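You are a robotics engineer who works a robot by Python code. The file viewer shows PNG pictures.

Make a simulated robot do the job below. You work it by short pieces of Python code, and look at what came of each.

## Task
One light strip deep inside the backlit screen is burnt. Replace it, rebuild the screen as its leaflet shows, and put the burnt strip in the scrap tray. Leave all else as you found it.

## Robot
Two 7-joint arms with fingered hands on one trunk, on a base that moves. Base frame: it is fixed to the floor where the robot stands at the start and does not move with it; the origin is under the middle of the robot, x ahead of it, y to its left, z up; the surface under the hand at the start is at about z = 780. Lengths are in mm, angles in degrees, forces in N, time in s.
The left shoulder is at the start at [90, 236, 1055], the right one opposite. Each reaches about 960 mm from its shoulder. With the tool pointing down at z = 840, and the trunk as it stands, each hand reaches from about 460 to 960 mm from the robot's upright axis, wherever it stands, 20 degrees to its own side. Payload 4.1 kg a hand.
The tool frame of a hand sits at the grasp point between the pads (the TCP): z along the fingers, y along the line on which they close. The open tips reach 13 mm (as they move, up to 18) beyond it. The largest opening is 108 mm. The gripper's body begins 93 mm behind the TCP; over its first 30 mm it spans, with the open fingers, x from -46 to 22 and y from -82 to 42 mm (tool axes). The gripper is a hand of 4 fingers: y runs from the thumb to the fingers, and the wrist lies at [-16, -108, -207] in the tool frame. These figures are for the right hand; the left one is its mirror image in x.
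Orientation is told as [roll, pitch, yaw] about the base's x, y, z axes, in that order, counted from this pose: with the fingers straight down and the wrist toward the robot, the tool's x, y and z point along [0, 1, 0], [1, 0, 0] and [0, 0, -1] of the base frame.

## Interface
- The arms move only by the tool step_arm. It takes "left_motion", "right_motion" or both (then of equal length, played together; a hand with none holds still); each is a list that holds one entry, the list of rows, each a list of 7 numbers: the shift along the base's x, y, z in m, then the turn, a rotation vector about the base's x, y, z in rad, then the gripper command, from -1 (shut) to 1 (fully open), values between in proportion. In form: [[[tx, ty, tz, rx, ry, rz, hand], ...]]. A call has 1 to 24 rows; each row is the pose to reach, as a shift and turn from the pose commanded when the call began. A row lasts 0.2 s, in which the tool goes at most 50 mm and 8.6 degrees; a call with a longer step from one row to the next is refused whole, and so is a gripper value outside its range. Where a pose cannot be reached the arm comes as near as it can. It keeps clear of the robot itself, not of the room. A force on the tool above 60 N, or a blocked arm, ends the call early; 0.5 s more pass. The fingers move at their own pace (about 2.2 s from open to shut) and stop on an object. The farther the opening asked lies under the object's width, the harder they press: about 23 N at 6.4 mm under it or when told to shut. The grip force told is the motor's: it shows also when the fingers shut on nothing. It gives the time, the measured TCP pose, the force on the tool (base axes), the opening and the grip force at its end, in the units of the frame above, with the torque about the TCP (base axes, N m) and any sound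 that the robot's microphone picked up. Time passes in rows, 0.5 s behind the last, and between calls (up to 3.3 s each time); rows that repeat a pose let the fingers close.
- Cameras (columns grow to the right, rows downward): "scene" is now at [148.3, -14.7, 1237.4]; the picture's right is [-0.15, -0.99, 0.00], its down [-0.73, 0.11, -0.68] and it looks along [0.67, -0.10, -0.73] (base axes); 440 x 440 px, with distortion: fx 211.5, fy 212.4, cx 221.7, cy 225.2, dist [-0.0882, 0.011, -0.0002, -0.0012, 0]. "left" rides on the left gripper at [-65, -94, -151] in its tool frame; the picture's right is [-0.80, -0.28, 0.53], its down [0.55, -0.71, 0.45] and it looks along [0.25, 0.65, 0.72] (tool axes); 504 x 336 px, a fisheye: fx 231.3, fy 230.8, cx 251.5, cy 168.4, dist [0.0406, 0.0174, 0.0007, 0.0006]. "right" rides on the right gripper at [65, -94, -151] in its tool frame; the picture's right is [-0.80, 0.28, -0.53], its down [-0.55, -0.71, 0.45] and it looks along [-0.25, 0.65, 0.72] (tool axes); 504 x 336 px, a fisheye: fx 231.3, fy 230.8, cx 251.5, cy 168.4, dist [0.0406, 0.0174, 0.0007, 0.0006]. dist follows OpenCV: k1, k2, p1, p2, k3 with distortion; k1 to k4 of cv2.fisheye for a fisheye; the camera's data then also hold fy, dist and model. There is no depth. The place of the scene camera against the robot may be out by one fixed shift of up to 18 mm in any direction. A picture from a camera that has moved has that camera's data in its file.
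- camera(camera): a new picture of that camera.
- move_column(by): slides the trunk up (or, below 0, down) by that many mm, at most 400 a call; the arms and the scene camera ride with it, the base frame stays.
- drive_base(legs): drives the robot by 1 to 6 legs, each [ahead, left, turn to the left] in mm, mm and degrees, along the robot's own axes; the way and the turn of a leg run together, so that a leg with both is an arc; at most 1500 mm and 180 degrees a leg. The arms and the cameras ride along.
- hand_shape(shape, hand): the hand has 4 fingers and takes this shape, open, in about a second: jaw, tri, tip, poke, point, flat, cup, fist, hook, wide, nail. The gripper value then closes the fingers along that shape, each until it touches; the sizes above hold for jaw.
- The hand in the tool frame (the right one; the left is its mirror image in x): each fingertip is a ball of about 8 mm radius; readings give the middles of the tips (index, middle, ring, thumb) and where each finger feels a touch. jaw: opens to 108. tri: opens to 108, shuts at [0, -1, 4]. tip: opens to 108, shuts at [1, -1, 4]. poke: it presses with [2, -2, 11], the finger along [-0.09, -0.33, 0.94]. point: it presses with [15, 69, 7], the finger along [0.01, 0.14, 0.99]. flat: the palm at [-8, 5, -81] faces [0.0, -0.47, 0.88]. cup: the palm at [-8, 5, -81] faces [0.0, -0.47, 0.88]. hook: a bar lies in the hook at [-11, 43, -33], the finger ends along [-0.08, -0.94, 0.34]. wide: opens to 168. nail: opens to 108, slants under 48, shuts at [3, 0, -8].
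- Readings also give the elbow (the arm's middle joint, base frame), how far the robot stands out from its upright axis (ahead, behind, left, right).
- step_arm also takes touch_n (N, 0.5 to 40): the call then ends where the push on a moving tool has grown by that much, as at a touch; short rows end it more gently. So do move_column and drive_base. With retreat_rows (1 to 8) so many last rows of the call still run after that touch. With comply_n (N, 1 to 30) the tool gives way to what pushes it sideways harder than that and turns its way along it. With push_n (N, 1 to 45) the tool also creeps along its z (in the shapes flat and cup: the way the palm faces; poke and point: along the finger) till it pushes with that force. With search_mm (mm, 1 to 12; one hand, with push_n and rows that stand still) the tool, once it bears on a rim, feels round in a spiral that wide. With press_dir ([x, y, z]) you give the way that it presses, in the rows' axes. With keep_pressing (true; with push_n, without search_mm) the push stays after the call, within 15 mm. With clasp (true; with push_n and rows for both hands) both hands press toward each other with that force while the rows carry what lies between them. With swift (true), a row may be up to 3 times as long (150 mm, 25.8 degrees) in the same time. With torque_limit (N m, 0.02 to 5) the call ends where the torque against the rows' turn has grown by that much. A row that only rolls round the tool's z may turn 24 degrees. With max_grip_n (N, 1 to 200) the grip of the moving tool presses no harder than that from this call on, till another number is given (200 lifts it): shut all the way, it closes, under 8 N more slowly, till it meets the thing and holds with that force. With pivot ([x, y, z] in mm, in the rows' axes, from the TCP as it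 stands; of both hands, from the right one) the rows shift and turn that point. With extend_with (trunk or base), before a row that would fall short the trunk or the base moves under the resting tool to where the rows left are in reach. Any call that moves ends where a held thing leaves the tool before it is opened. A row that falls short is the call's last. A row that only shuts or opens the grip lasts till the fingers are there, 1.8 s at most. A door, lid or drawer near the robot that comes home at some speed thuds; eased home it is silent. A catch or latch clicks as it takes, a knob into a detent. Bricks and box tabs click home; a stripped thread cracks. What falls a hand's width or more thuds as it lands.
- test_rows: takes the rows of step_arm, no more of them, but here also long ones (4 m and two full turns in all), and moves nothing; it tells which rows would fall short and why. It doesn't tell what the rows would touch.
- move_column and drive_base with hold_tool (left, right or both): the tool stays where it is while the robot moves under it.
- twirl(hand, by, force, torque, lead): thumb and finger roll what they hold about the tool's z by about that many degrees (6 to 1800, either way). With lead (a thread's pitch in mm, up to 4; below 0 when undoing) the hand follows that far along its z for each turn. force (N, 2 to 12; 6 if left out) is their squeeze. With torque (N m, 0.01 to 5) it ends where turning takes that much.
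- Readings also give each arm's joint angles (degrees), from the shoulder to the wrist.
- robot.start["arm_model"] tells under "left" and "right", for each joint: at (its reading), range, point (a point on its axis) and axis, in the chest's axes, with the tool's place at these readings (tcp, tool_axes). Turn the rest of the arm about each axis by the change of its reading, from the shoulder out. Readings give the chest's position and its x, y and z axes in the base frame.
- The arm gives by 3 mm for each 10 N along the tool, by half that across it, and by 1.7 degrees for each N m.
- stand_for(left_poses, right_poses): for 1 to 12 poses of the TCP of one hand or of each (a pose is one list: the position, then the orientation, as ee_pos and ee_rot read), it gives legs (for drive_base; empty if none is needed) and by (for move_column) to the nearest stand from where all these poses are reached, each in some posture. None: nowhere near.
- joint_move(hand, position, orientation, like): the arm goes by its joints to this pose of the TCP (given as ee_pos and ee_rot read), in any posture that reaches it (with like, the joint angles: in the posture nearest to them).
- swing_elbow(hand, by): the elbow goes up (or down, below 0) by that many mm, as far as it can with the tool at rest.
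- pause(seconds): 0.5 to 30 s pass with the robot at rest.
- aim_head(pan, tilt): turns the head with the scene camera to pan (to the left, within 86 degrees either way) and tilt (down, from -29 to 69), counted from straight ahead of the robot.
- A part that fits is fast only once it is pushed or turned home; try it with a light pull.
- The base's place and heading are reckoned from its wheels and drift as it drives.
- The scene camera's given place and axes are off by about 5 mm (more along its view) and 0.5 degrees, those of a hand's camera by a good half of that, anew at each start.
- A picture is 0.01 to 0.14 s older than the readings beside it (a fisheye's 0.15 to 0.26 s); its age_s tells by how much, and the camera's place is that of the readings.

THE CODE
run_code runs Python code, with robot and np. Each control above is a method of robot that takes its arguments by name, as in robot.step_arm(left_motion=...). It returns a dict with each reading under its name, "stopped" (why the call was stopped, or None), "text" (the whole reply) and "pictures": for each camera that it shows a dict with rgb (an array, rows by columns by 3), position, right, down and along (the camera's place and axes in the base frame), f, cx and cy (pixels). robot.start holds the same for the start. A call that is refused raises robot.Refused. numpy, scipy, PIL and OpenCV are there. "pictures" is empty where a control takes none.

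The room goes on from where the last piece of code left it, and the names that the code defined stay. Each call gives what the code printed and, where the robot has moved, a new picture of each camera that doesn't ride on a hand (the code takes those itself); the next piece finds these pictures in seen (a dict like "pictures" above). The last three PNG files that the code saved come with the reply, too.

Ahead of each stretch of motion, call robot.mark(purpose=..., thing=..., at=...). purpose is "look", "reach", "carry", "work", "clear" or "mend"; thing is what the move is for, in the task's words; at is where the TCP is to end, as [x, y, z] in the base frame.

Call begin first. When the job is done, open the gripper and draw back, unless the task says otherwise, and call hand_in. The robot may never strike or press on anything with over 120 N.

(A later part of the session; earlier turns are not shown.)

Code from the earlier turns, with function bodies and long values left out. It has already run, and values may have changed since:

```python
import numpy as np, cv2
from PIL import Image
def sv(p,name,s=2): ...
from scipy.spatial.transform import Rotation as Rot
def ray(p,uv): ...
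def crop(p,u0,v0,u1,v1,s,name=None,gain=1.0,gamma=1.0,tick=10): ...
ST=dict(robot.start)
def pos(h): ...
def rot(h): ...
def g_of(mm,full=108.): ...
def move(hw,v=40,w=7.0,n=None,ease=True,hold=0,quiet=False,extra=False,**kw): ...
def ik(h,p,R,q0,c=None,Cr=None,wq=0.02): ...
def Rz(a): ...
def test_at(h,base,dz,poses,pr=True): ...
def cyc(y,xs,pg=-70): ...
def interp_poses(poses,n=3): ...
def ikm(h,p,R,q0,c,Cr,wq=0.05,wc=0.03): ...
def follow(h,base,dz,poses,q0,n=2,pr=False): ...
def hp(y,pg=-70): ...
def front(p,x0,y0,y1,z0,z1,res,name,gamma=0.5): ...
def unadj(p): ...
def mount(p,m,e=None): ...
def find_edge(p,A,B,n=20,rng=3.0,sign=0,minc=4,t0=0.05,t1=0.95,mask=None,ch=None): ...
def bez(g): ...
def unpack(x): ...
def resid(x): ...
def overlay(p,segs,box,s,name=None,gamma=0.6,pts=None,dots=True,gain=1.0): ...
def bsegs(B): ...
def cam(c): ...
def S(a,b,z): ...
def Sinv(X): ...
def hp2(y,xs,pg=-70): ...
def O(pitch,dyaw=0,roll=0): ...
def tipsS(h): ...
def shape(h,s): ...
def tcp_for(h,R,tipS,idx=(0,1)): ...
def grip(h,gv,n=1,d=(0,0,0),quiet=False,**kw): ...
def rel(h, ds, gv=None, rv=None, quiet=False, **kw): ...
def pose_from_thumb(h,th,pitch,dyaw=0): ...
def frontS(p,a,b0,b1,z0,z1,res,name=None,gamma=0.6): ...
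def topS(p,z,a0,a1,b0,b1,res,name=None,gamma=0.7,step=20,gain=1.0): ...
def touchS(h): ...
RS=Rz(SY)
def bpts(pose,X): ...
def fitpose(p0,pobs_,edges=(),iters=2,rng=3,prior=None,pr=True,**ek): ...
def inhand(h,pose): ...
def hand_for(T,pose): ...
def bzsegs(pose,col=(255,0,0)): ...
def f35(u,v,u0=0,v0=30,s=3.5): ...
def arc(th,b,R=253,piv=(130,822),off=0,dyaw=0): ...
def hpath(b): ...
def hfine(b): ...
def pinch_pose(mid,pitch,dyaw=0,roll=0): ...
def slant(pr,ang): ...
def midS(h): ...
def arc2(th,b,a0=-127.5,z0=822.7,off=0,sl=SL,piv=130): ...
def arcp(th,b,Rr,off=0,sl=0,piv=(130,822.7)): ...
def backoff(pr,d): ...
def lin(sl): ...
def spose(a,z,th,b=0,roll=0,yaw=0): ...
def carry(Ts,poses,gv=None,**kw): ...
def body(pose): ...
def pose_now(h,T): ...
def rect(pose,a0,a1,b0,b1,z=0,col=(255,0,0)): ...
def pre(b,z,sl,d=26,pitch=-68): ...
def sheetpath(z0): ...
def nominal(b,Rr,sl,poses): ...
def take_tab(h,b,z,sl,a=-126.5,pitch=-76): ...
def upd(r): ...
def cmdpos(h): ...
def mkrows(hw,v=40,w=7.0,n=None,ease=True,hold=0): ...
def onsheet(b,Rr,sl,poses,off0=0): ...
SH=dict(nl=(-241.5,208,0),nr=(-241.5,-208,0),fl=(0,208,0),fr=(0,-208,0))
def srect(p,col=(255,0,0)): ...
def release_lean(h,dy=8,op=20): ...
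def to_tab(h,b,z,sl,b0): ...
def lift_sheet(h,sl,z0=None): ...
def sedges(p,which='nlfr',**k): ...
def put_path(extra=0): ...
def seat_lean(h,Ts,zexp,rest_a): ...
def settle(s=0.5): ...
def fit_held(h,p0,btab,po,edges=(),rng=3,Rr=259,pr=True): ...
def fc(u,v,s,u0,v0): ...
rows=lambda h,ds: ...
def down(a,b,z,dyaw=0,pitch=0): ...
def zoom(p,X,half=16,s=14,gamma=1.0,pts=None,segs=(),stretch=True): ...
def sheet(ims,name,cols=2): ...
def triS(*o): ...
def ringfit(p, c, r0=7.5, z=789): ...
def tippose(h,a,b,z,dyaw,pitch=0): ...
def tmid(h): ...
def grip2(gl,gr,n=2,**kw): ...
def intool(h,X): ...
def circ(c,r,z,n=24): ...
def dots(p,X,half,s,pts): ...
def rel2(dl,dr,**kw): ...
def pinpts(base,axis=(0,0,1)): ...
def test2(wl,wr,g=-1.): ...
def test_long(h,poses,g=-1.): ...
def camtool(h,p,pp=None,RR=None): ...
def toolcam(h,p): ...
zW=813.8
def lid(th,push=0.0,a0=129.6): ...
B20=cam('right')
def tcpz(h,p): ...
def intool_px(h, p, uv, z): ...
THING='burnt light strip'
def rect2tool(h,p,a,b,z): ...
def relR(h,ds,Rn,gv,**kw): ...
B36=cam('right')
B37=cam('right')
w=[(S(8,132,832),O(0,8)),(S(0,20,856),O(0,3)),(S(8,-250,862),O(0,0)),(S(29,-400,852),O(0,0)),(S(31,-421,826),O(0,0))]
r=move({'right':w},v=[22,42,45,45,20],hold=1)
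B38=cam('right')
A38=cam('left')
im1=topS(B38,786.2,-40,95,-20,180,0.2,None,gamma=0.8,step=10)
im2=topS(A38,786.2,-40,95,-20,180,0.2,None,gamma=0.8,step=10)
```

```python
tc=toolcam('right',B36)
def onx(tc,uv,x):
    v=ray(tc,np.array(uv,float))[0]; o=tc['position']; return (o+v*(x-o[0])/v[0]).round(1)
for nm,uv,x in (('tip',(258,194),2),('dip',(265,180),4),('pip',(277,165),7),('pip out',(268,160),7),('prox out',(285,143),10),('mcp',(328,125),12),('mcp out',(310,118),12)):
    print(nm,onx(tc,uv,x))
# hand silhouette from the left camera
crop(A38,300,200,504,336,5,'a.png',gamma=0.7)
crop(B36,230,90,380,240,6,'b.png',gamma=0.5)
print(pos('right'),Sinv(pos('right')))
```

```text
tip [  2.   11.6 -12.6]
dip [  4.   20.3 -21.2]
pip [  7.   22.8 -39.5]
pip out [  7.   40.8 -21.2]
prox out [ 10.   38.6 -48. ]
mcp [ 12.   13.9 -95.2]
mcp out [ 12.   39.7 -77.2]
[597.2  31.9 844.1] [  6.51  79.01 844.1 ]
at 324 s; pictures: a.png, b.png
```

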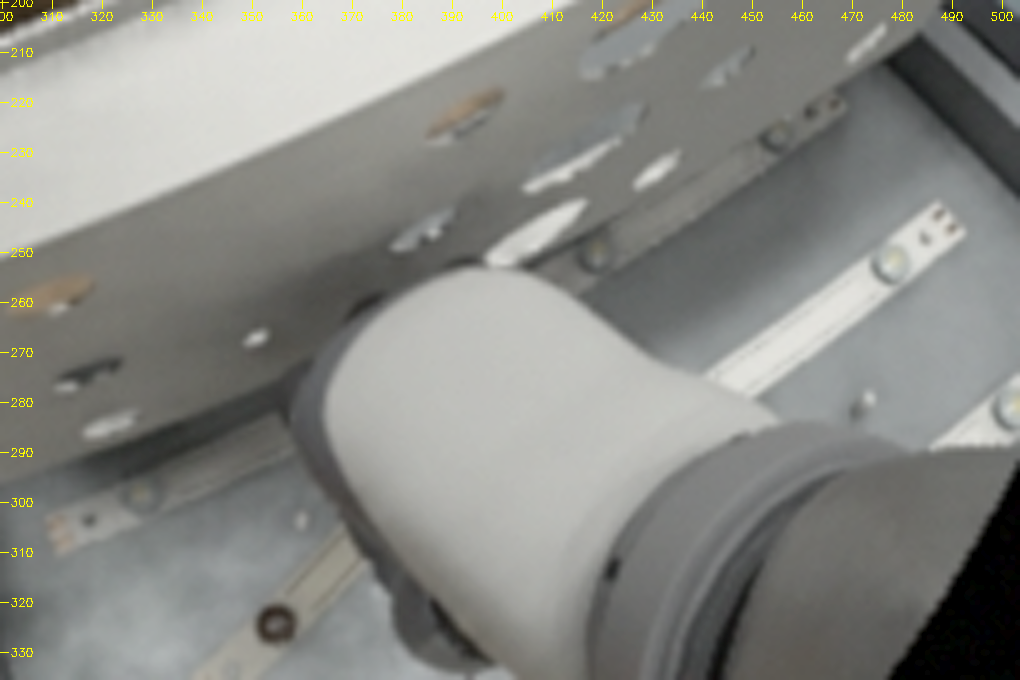

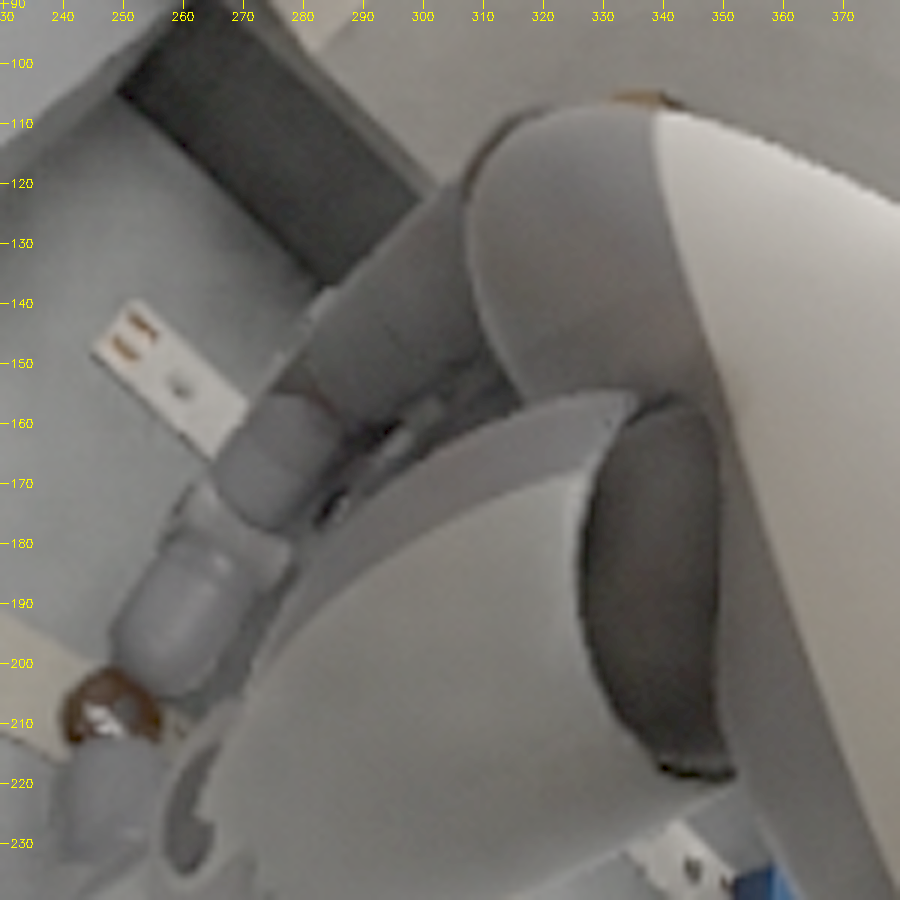

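```python
def nailpose(a,b,z,dyaw,roll=16):
    R=O(0,dyaw)@Rot.from_euler('y',roll,degrees=True).as_matrix(); return S(a,b,z)-R@np.array([-2.0,-0.5,0]),R
t=nailpose(29.7,71.5,797,21.4)
test2([lid(83,1.2),lid(87,1.2)],[t,nailpose(29.7,71.5,784.3,21.4)])
robot.mark(purpose='mend',thing=THING,at=list(map(float,t[0]-[0,0,13])))
r=move({'left':[lid(84,1.2),lid(87,1.2)],'right':[nailpose(16,74,822,15,9)+(g_of(20),),t+(g_of(27),)]},v=[14,12],w=5,hold=2,max_grip_n=200)
print(r['right_fingertips'])
B39=cam('right'); topS(B39,786.2,-40,95,-20,180,0.2,'a.png',gamma=0.8,step=10); sv(B39,'b.png',2)
```

```text
['every row is in reach']
t 326.1 stopped: None
  left [703.3, 121.8, 1074.8] [-13.9, -3.3, 3.5] F [0.0, -0.2, 0.5] T [-0.01, 0.02, 0.01] open 0.0 gf 23.7
  right [620.1, 28.0, 798.5] [16.1, -0.2, 24.6] F [0.0, -0.3, 0.8] T [-0.03, -0.06, -0.02] open 25.3 gf 0.1
  * left_mean force : [0.06, -0.18, -0.23]
  * left_touch : [[-6.7, -0.8, 3.1], [7.7, -0.1, 3.4], None, [-1.4, -1.9, 3.1]]
  * right_mean force : [-0.1, -0.13, 0.26]
  * left joints allow a turn about the tool's z of : [220.0, -40.0]
  * right joints allow a turn about the tool's z of : [90.0, -100.0]
[[1.2, 21.0, -6.3], [-9.2, -4.0, -51.7], [-26.8, -8.2, -59.9], [0.3, -22.4, -8.8]]
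at 326 s; pictures: scene, a.png, b.png
```

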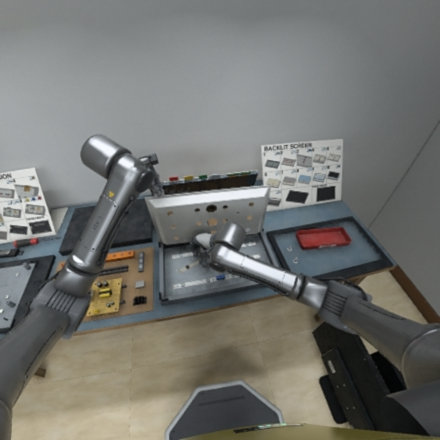

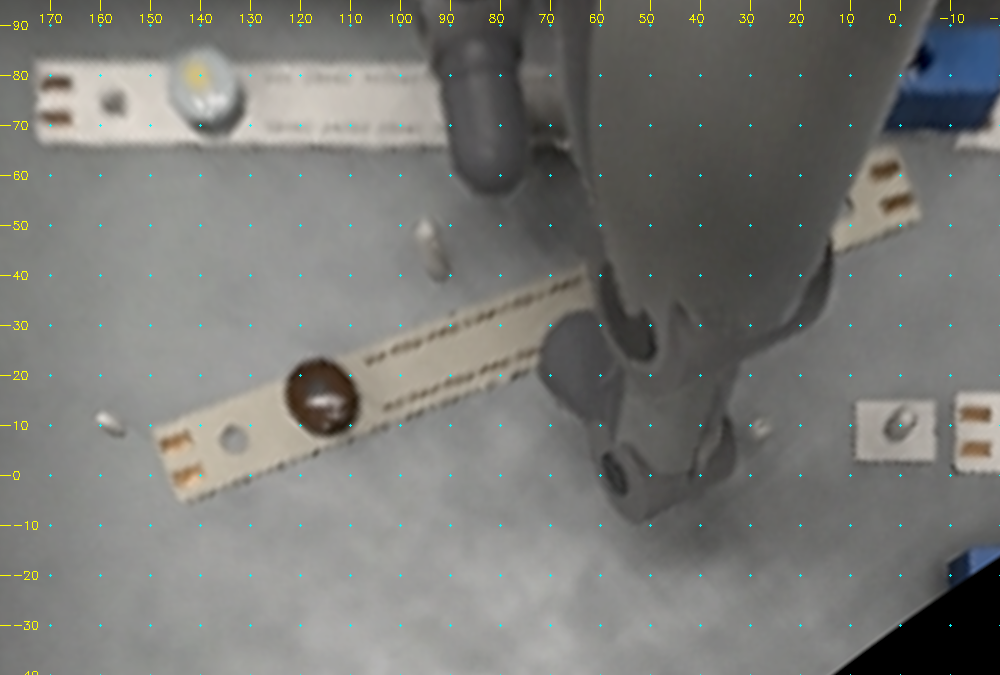

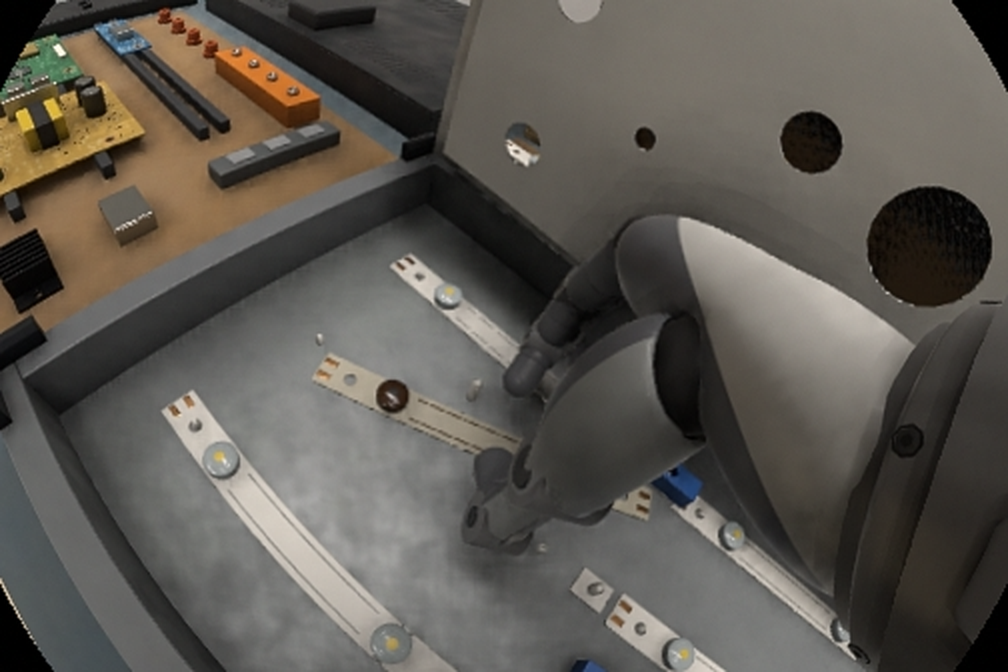

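```python
c1=rect2tool('right',B39,7.3,133.2,786.2); c2=rect2tool('right',B39,58.6,-1,786.2); u=(c2-c1)/np.linalg.norm(c2-c1); cc=c1+65*u; print(c1,c2,np.linalg.norm(c2-c1),cc)
R=rot('right'); d=R@(cc-np.array([-2.0,-0.3,0])); print(d); dz=-d[2]+1.9-2.5; d[2]=0
robot.mark(purpose='mend',thing=THING,at=list(map(float,pos('right')+d-[0,0,14])))
r=rel('right',[d*0.5-[0,0,4],d-[0,0,dz-3],d-[0,0,dz]],quiet=True)
r=grip('right',g_of(26),n=4,push_n=5,press_dir=[0,0,-1])
if r['right_force'][2]>2.5 and pos('right')[2]<786:
    r=grip('right',-1,n=6,push_n=5,press_dir=[0,0,-1],max_grip_n=12)
    print(r['right_fingertips'])
B40=cam('right'); sheet([zoom(B40,S(30,76,788),half=40,s=12)],'a.png',1)
```

```text
[57.38 -0.86 29.74] [-80.4   -2.03 -10.03] 143.4114470264183 [-5.06 -1.39 11.71]
[ -1.08  -0.16 -12.11]
t 328.5 stopped: None
  right [618.6, 28.2, 784.5] [16.1, -0.3, 24.6] F [0.4, 0.2, 3.3] T [-0.06, 0.02, -0.02] open 26.7 gf 0.0
  * left_mean force : [-0.08, 0.19, -0.25]
  * left_touch : [[-3.4, 0.7, 4.0], [9.2, -1.3, 2.5], None, [-0.8, -1.4, 3.5]]
  * right_mean force : [-0.48, 0.12, 3.24]
  * right_touch : [[-3.6, 16.5, 0.1], None, None, [-4.8, -16.1, -0.8]]
  * right joints allow a turn about the tool's z of : [90.0, -90.0]
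[[ 47.1  81.2 793.4]
 [ 32.1  50.9 831.6]
 [ 35.1  31.5 834.6]
 [  9.2  64.3 793.7]]
t 330.2 stopped: None
  right [620.5, 29.4, 784.8] [16.2, -0.3, 24.7] F [-1.6, -0.3, 4.1] T [-0.02, -0.04, -0.03] open 8.9 gf 12.1
  * left_mean force : [0.2, 0.04, -0.38]
  * left_touch : [[-10.0, -2.9, 3.3], [10.2, -1.5, 3.4], None, [-0.9, -3.5, 2.4]]
  * right_mean force : [0.15, -0.3, 5.06]
  * right_touch : [[-1.0, 8.3, -0.6], None, None, [-3.9, -7.9, -0.8]]
  * right joints allow a turn about the tool's z of : [90.0, -90.0]
[[ 40.4  80.1 792.1]
 [ 34.3  49.8 837.4]
 [ 39.2  31.1 840. ]
 [ 16.5  68.5 793.2]]
[[2.7, 11.9, -6.8], [-9.6, -4.5, -57.6], [-27.3, -6.8, -65.5], [1.0, -14.6, -8.5]]
at 330 s; pictures: scene, a.png
```

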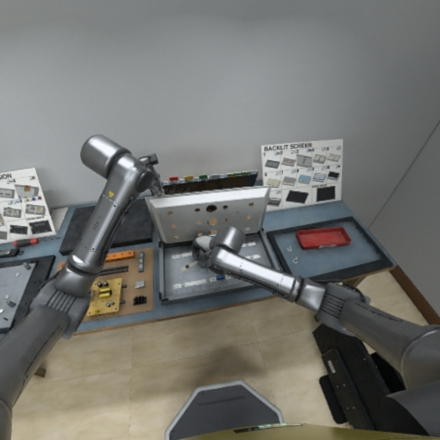

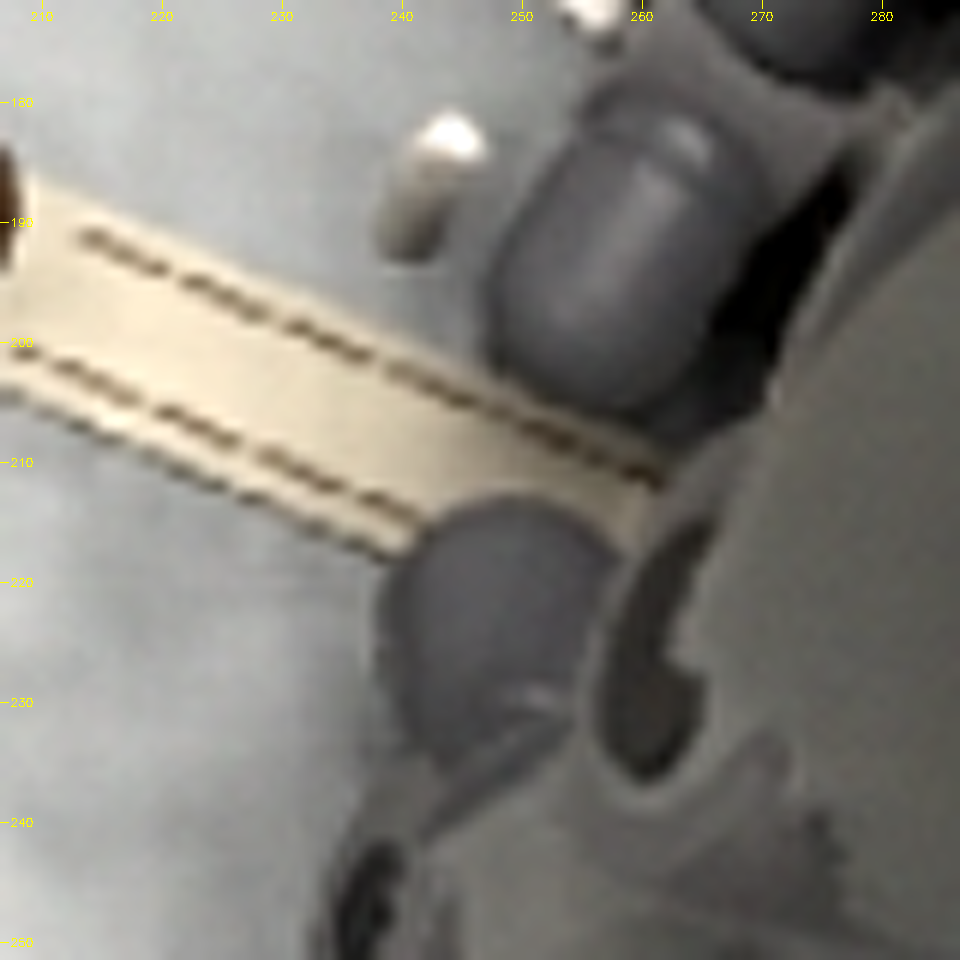

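```python
robot.mark(purpose='work',thing=THING,at=list(map(float,pos('right')+[0,0,12])))
r=rel('right',[(0,0,z) for z in (2,5,9,12)])
print(r['right_fingertips'])
B41=cam('right')
r=settle(1.0); print(r['stopped'],r['right_opening'],r.get('right_touch'))
B42=cam('right')
X_=pos('right'); sheet([zoom(B40,S(30,76,786),half=40,s=6),zoom(B41,X_,half=40,s=6),zoom(B42,X_,half=40,s=6)],'a.png'); sv(B42,'b.png',2)
def shift(p,q,box):
    u0,v0,u1,v1=box; a=p['rgb'][v0:v1,u0:u1].astype(np.float32).mean(2); b=q['rgb'][v0:v1,u0:u1].astype(np.float32).mean(2)
    W_=np.eye(2,3,dtype=np.float32)
    try: cc,W_=cv2.findTransformECC(a,b,W_,cv2.MOTION_TRANSLATION,(3,200,1e-6),None,1)
    except Exception as e: return None
    return W_[:,2].round(2),round(cc,3)
print(shift(B40,B41,(186,178,212,200)),shift(B41,B42,(186,178,212,200)))
```

```text
t 331.5 stopped: None
  right [619.1, 28.0, 794.3] [16.1, -0.1, 24.7] F [0.4, 0.4, 0.2] T [0.0, 0.0, 0.03] open 9.5 gf 5.4
  * left_touch : [[-9.8, -1.6, 3.1], [9.3, -0.9, 4.2], None, [-1.0, -3.0, 3.2]]
  * right_touch : [[-1.8, 7.6, -1.2], None, None, [-3.9, -7.7, -0.7]]
  * right joints allow a turn about the tool's z of : [90.0, -100.0]
[[ 37.9  78.8 803.7]
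 [ 34.6  48.2 852. ]
 [ 41.1  29.9 855. ]
 [ 15.   67.2 802.7]]
[[3.7, 10.9, -8.7], [-9.2, -3.2, -62.7], [-27.0, -3.8, -71.0], [1.0, -14.6, -8.5]]
None 9.5 [[-1.5, 8.4, -1.0], None, None, [-3.7, -7.2, -1.3]]
(array([-0.16,  0.45], dtype=float32), 0.896) (array([ 0.23, -0.31], dtype=float32), 0.953)
at 333 s; pictures: scene, a.png, b.png
```

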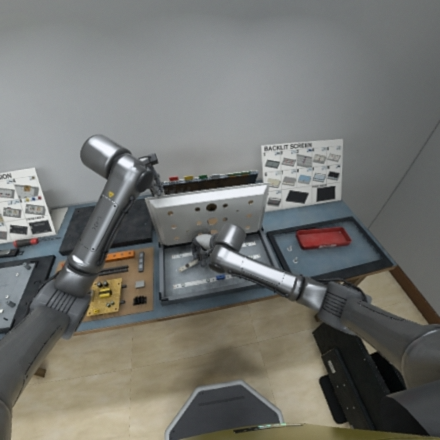

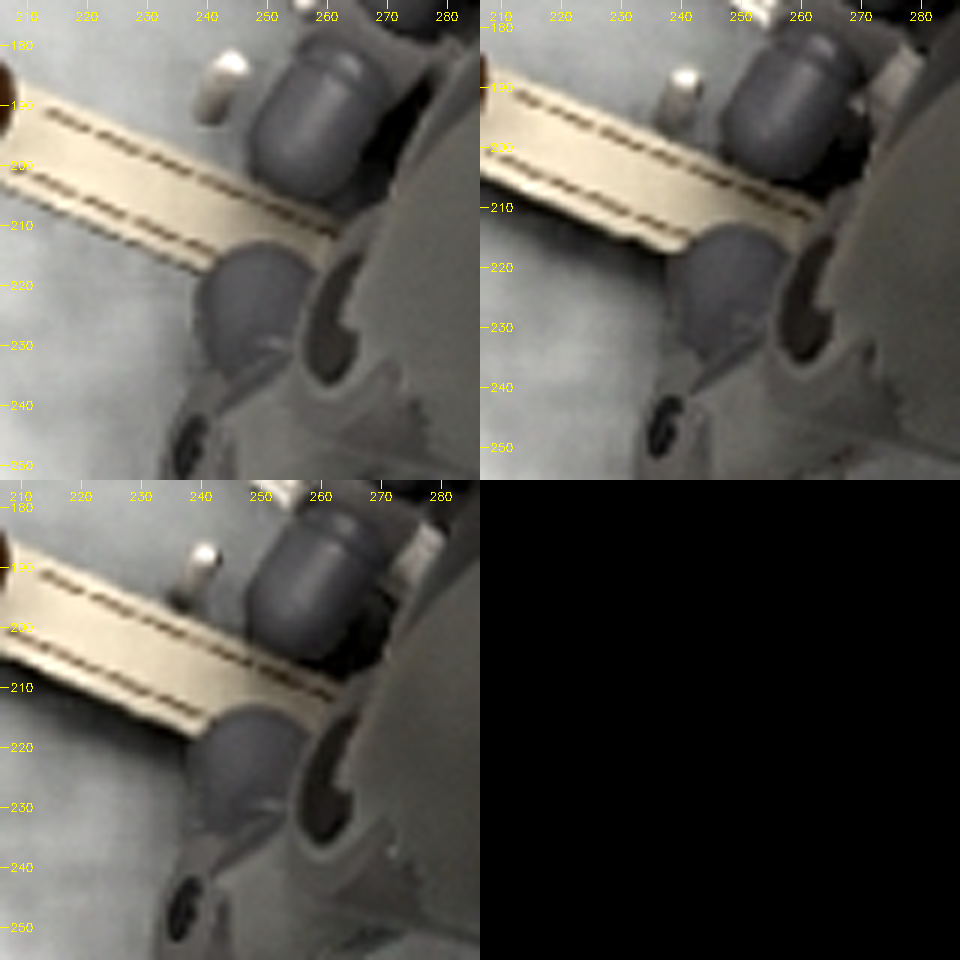

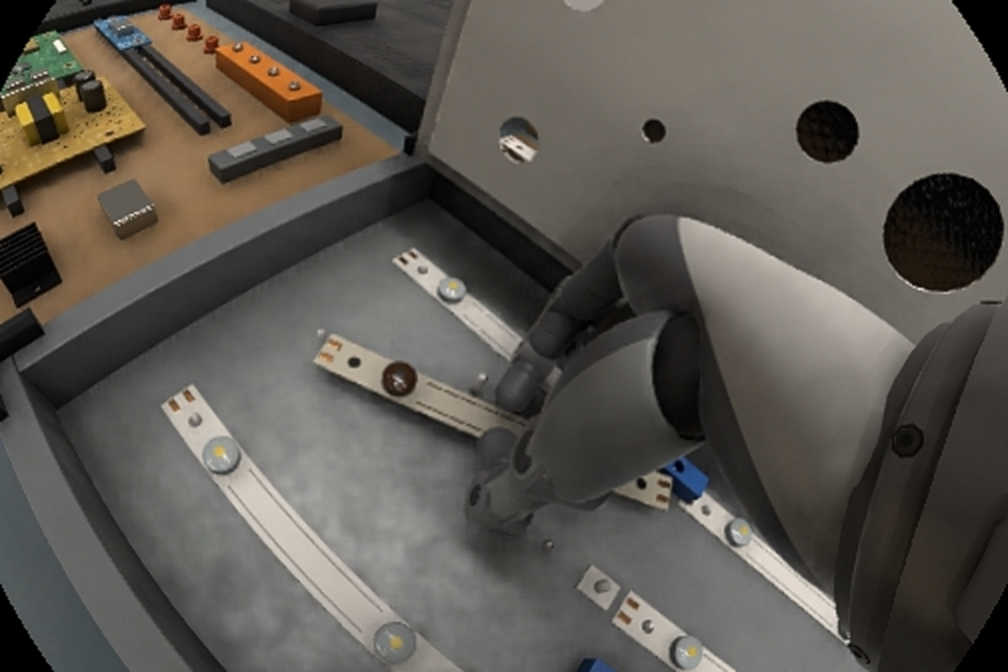

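```python
w=[nailpose(22,68,825,17),nailpose(2,10,848,9),nailpose(4,-250,852,2),nailpose(28,-440,846,0),nailpose(31,-464,822,0)]
test_long('right',w+[nailpose(31,-464,784,0)])
robot.mark(purpose='carry',thing=THING,at=list(map(float,S(31,-464,784))))
r=move({'right':w},v=[18,36,42,42,18],hold=1)
B43=cam('right'); P43=cam('scene'); sv(B43,'a.png',2)
topS(B43,808,-60,120,-620,-300,0.32,'b.png',gamma=0.8)
crop(P43,140,170,380,310,4,'c.png')
```

```text
every row is in reach
t 337.6 stopped: None
  right [654.1, -507.6, 822.4] [15.9, 0.3, 3.3] F [-0.3, 0.4, -0.3] T [-0.05, -0.01, 0.01] open 9.5 gf 5.2
  * left_touch : [[-10.7, -2.9, 3.0], [9.6, 0.5, 3.6], None, [-2.0, -2.8, 4.0]]
  * right_touch : [[-3.7, 8.7, -1.2], None, None, [-4.3, -8.3, -0.5]]
  * right joints allow a turn about the tool's z of : [130.0, -40.0]
at 338 s; pictures: scene, a.png, b.png, c.png
```

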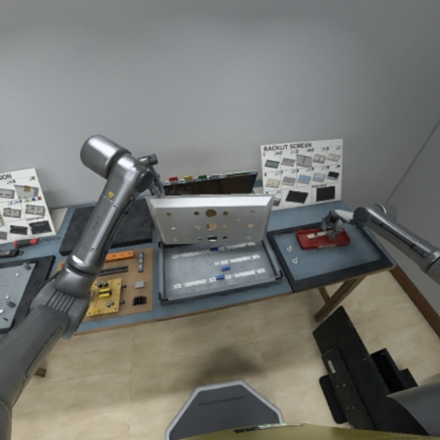

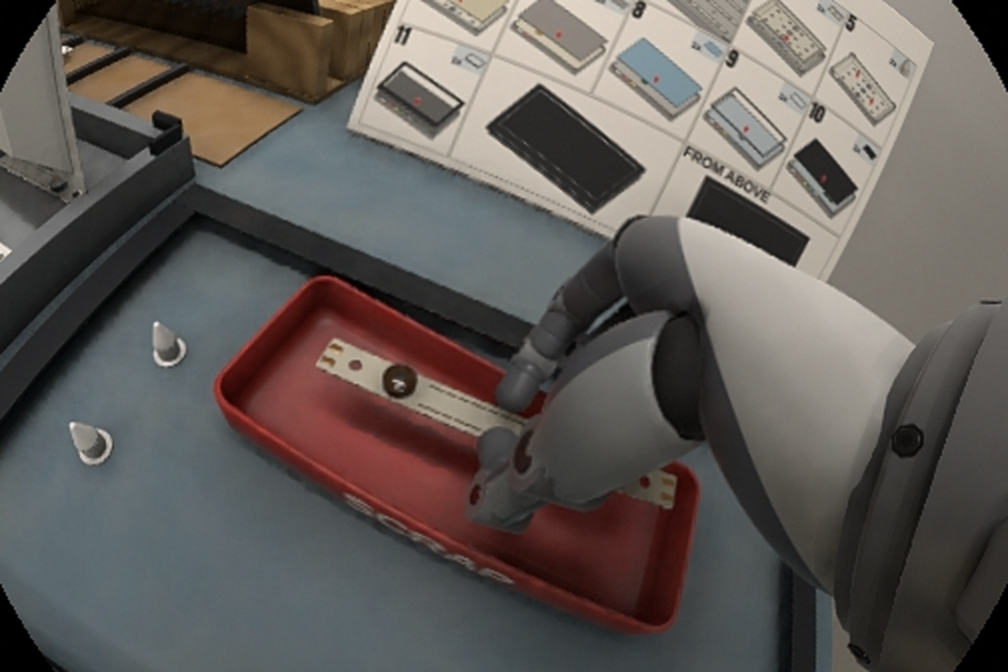

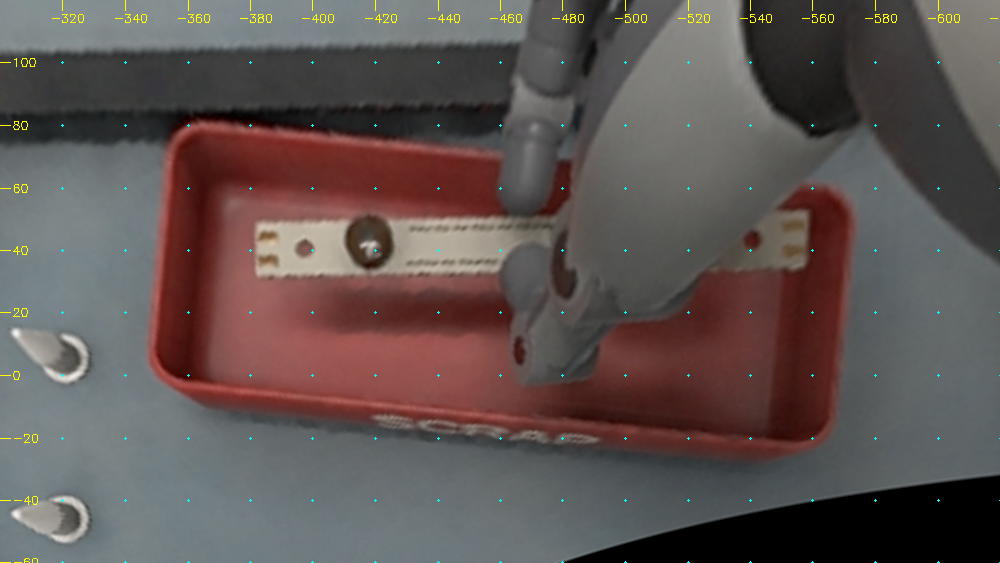

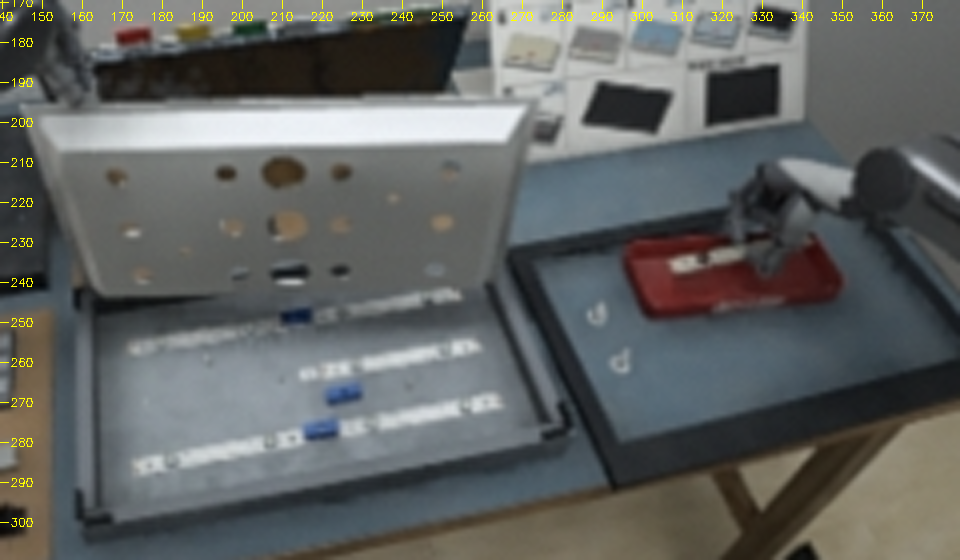

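```python
B44=cam('right'); P44=cam('scene'); A44=cam('left')
print(midS('left'))
p0=spose(105,zW,90,yaw=-7)
overlay(B44,srect(p0),(0,0,130,140),7,'a.png',gamma=0.7)
overlay(P44,srect(p0),(135,180,290,260),7,'b.png',gamma=0.8)
overlay(A44,srect(p0),(0,0,504,336),2,'c.png',gamma=0.8)
```

```text
[ 114.93  158.94 1070.88]
at 338 s; pictures: a.png, b.png, c.png
```

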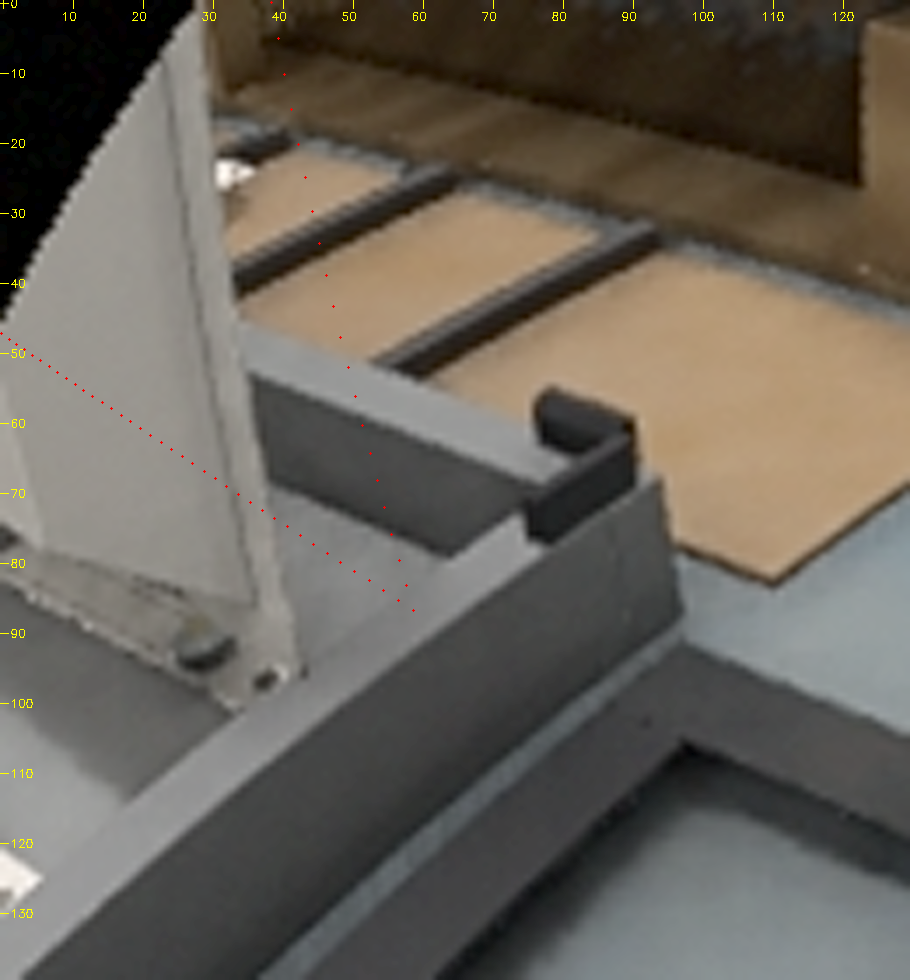

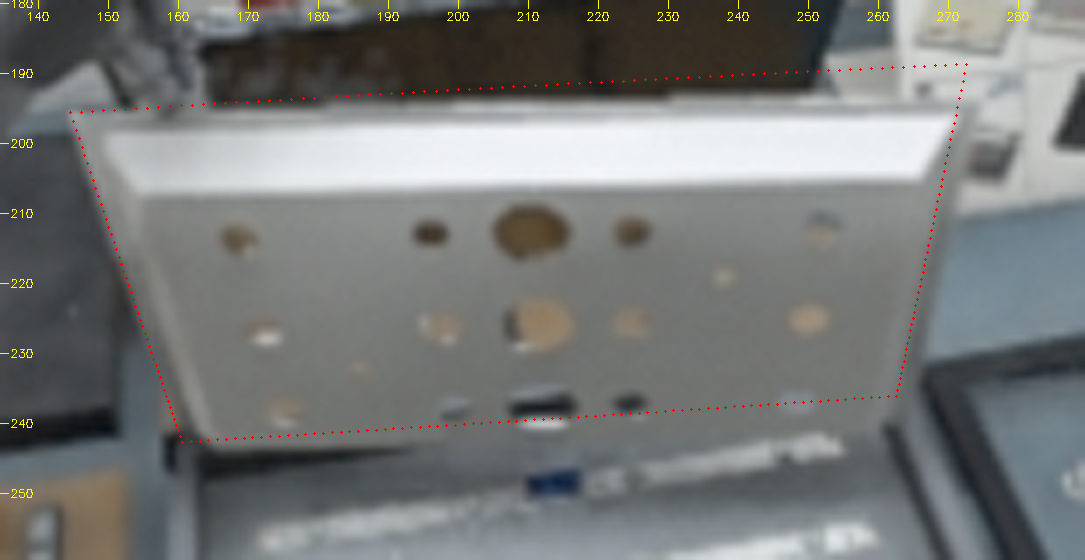

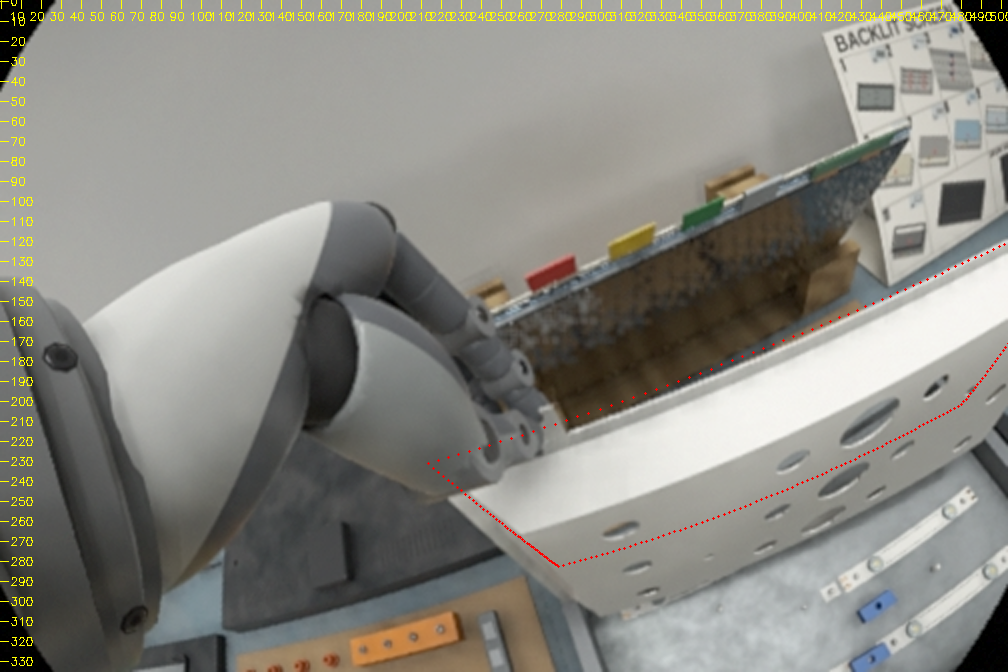

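```python
def RH(i,b): return np.array([(-187.5,-122.3,-57.2)[i],b,-24.8])
bs=(137.4,47.4,0,-47.4,-137.4)
sc=[[(238,238),(430,233),(532,230),(632,231),(822,230)],[(265,333),(440,328),(540,326),(632,324),(810,319)],[(287,412),(455,408),(542,407),(630,405),(797,402)]]
lc=[[(620,531),(793,461),(870,422),(936,385),None],[(637,568),(777,512),(843,480),(903,450),None],[(650,594),(765,547),(822,520),(876,493),(962,444)]]
po=[]
for i in range(3):
    for j in range(5):
        po.append((P44,RH(i,bs[j]),np.array([135,180])+np.array(sc[i][j])/7-.5))
        if lc[i][j]: po.append((A44,RH(i,bs[j]),np.array(lc[i][j])/2-.5))
xl,res=fit_held('left',spose(95,810,88,yaw=-10),160.5,po,Rr=259)
for k,X_ in SH.items(): print(k,Sinv(bpts(xl,X_)).round(1))
overlay(B44,srect(xl),(0,0,130,140),7,'a.png',gamma=0.7)
overlay(B42,srect(spose(129.6,zW,87)),(170,20,300,150),7,'b.png',gamma=0.7)
topS(B20,812,-130,150,150,240,0.3,'c.png')
```

```text
pose [ 77.4   4.5 814.2   0.9  95.6  -5.2] pinch in sheet [-255.4  161.1   -1.7] pts [[0.5, 0.4], [0.8, -0.6], [0.8, -0.9], [0.2, 0.3], [0.6, -1.5], [0.5, 0.9], [0.6, -2.6], [0.6, 1.5], [0.1, -4.2], [-0.3, 1.7], [-0.1, -0.5], [0.8, 0.5], [-0.1, 0.3], [0.1, -0.3], [0.1, 0.6], [0.4, -1.0], [-0.3, 0.0], [0.1, -2.2], [-0.7, 3.6], [-1.7, -1.3], [-0.1, 2.3], [-0.2, -0.3], [0.3, 1.4], [-0.0, 0.1], [0.5, 0.7], [-0.6, 0.3], [0.4, -0.8], [-0.6, 0.1]] edges []
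nl [ 119.5  205.9 1057.6]
nr [  82.  -208.4 1051.3]
fl [ 96.2 211.6 817.3]
fr [  58.6 -202.6  811. ]
at 338 s; pictures: a.png, b.png, c.png
```

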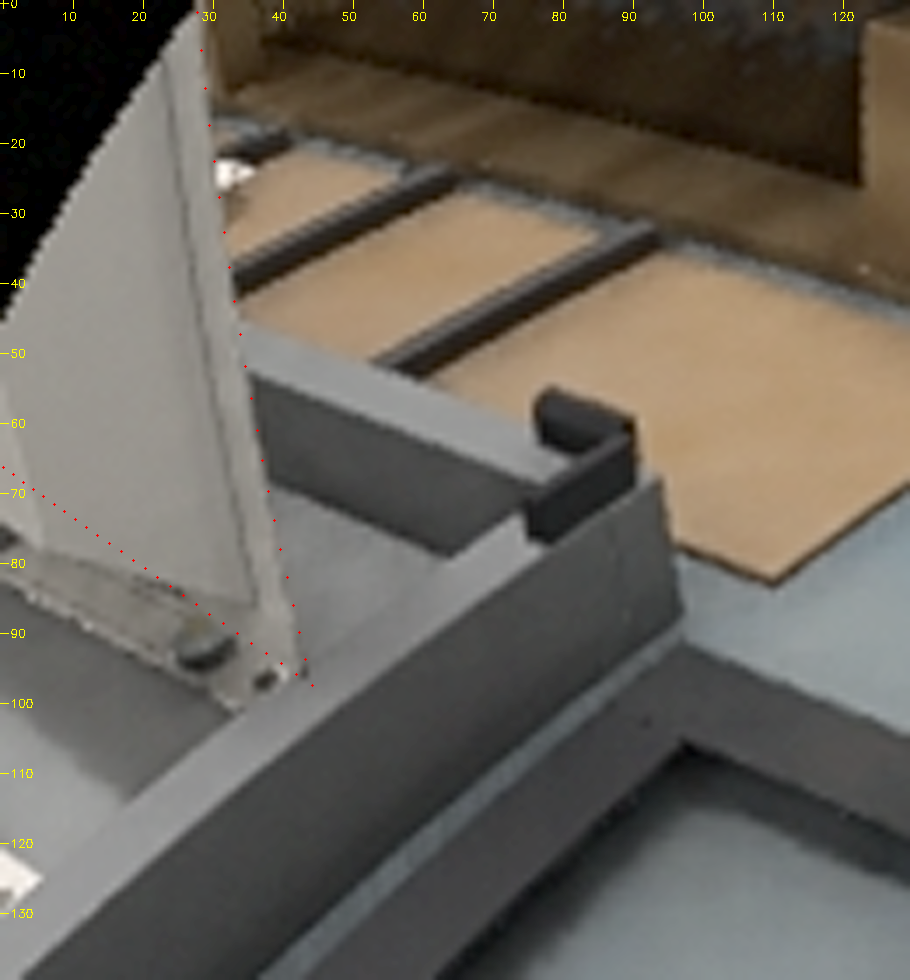

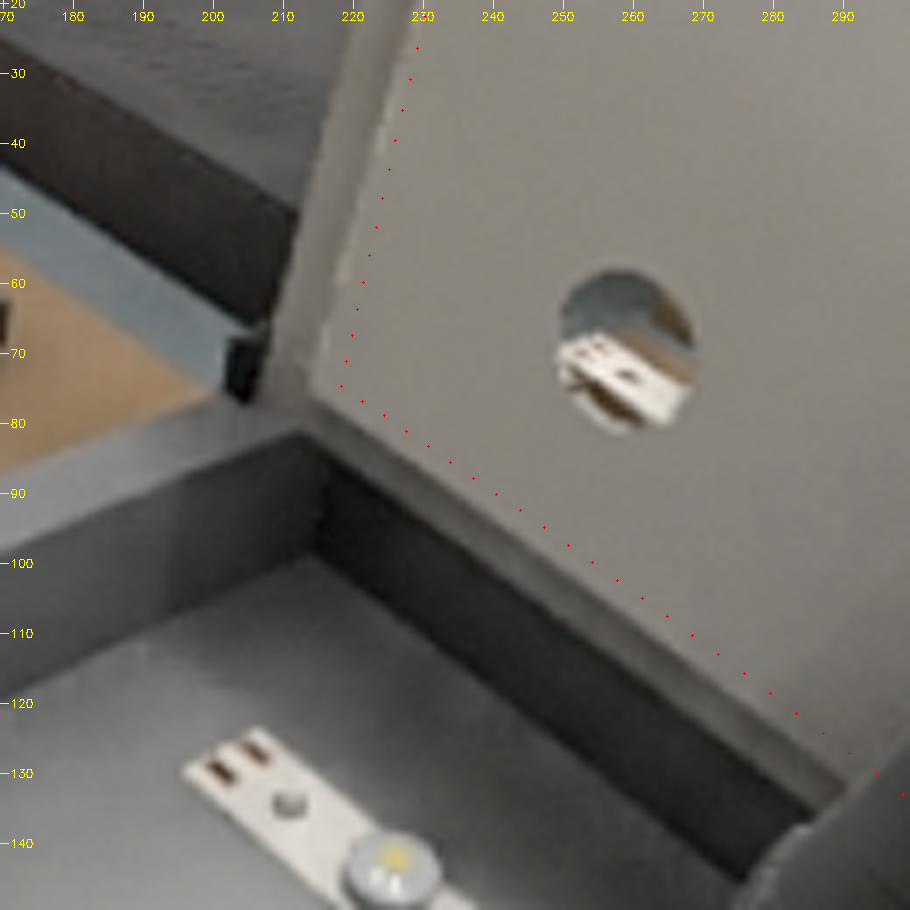

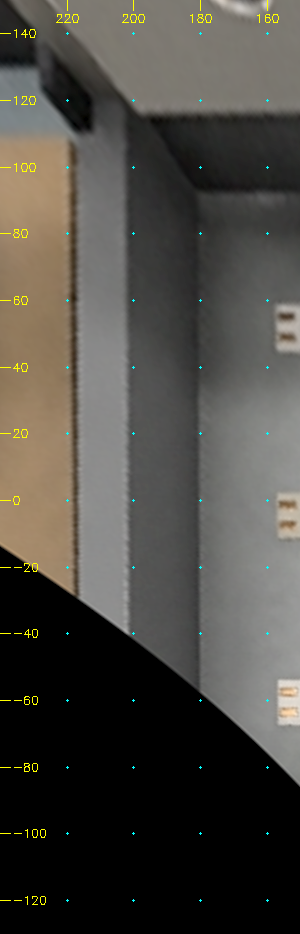

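```python
TW=inhand('left',xl)
pl_,Rl_=pos('left'),rot('left')
robot.mark(purpose='carry',thing=THING,at=list(map(float,S(29,-462,783))))
t1=nailpose(30,-463,806,-4); t2=nailpose(29,-462,788,-6)
r=move({'left':[(pl_+RS@np.array([-1,-0.5,-2.5]),Rl_),(pl_+RS@np.array([-3,-0.5,-3.5]),Rl_)],'right':[t1,t2]},v=[10,8],quiet=True)
r=rel('right',[(0,0,-z) for z in (2.5,4.5,6,7.5,9)],touch_n=2)
print(midS('left'),r['left_force'])
B45=cam('right'); P45=cam('scene'); A45=cam('left'); sv(B45,'a.png',2); crop(P45,135,180,290,260,7,'b.png',gamma=0.8)
```

```text
t 340.0 stopped: stopped in row 2 (right hand): the force on the tool changed by as much as was asked; the commanded pose now lies on the row's line, as far along as the tool got
  right [654.9, -505.3, 798.8] [16.0, -0.8, -2.3] F [-0.2, -0.4, 2.8] T [-0.04, -0.05, 0.06] open 6.3 gf 11.8
  * left_touch : [[-11.7, -2.5, 4.3], [10.3, 0.0, 4.1], None, [-1.5, -2.0, 2.8]]
  * right_touch : [[-1.9, 7.6, 0.3], None, None, [-3.4, -7.9, 0.0]]
  * right joints allow a turn about the tool's z of : [130.0, -50.0]
  * stopped in row 2 (right hand) : the force on the tool changed by as much as was asked; the commanded pose now lies on the row's line, as far along as the tool got
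[[  43.4 -461.1  807.2]
 [  25.5 -485.5  857. ]
 [  22.6 -505.2  860.5]
 [  18.2 -460.5  807. ]]
[ 112.14  158.24 1070.14] [-0.5, -0.5, 2.3]
at 340 s; pictures: scene, a.png, b.png
```

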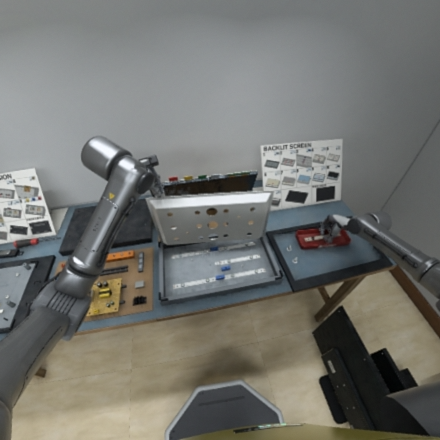

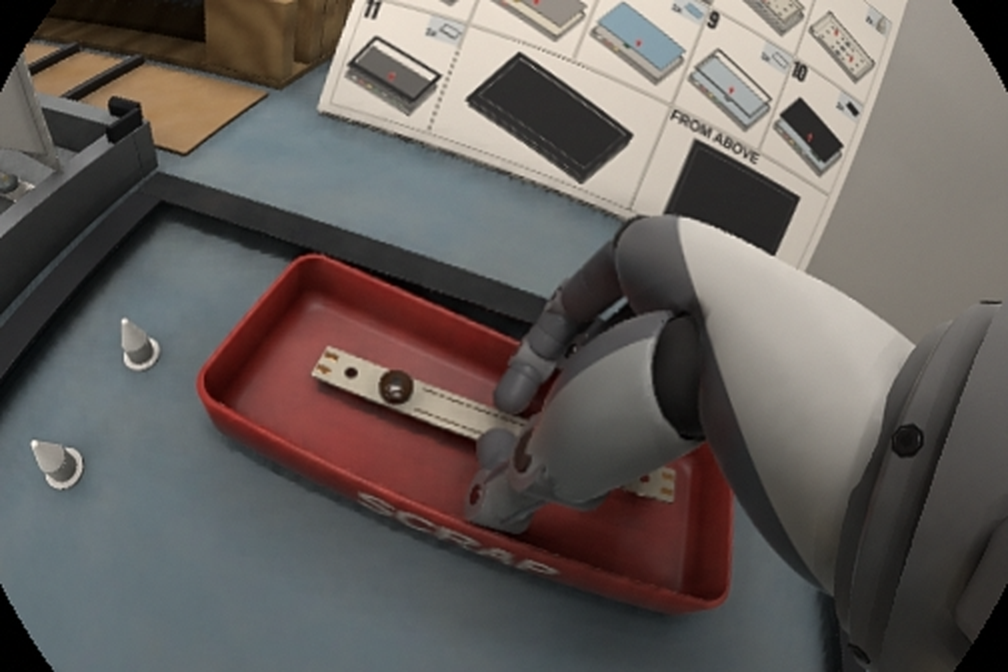

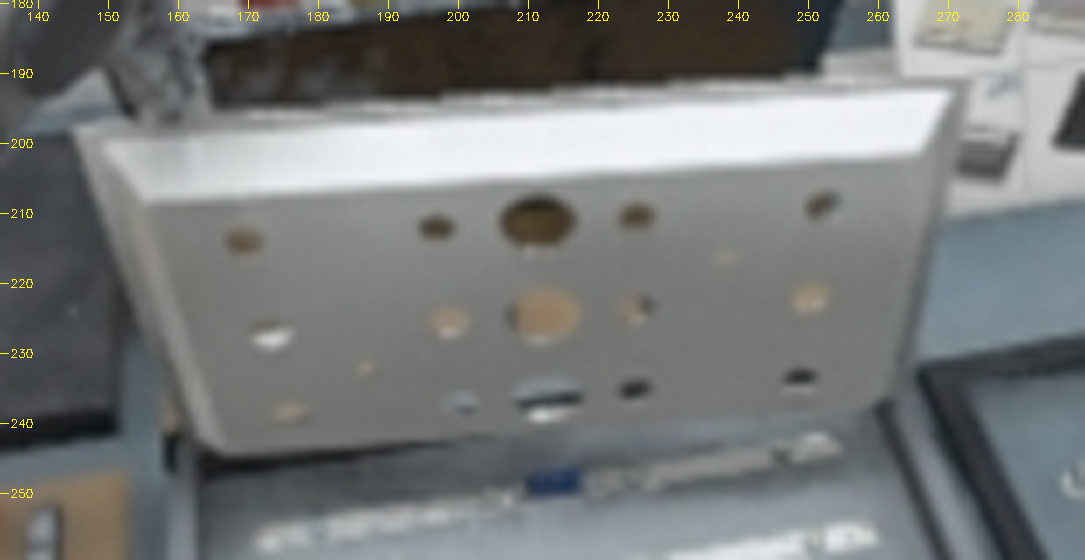

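```python
robot.mark(purpose='clear',thing=THING,at=list(map(float,pos('right')+[2,0,50])))
r=rel('right',[(1.5,0,0.5),(2.5,0,1.5),(3,0,2.5),(3,0,12),(0,0,32),(-4,0,50)],gv=[g_of(16),g_of(21),g_of(22),g_of(22),g_of(22),g_of(22)])
settle()
B46=cam('right'); P46=cam('scene'); A46=cam('left'); sv(B46,'a.png',2); crop(P46,135,180,290,260,7,'b.png',gamma=0.8); sv(A46,'c.png',2)
print(midS('left'),ST['left_mean force'])
```

```text
t 341.7 stopped: None
  right [649.0, -504.7, 846.5] [16.0, -0.2, -2.3] F [-0.5, -0.4, 0.6] T [0.01, 0.01, 0.01] open 22.4 gf 0.1
  * left_touch : [[-5.6, -1.6, 2.8], [10.1, -1.0, 3.3], None, [-1.0, -3.1, 2.3]]
  * right joints allow a turn about the tool's z of : [140.0, -60.0]
[[  45.1 -462.2  853.9]
 [  19.3 -482.3  892.9]
 [  13.7 -500.3  896.6]
 [   6.1 -460.7  854.4]]
[ 112.51  159.63 1069.99] [0.11, 0.79, 1.86]
at 342 s; pictures: scene, a.png, b.png, c.png
```

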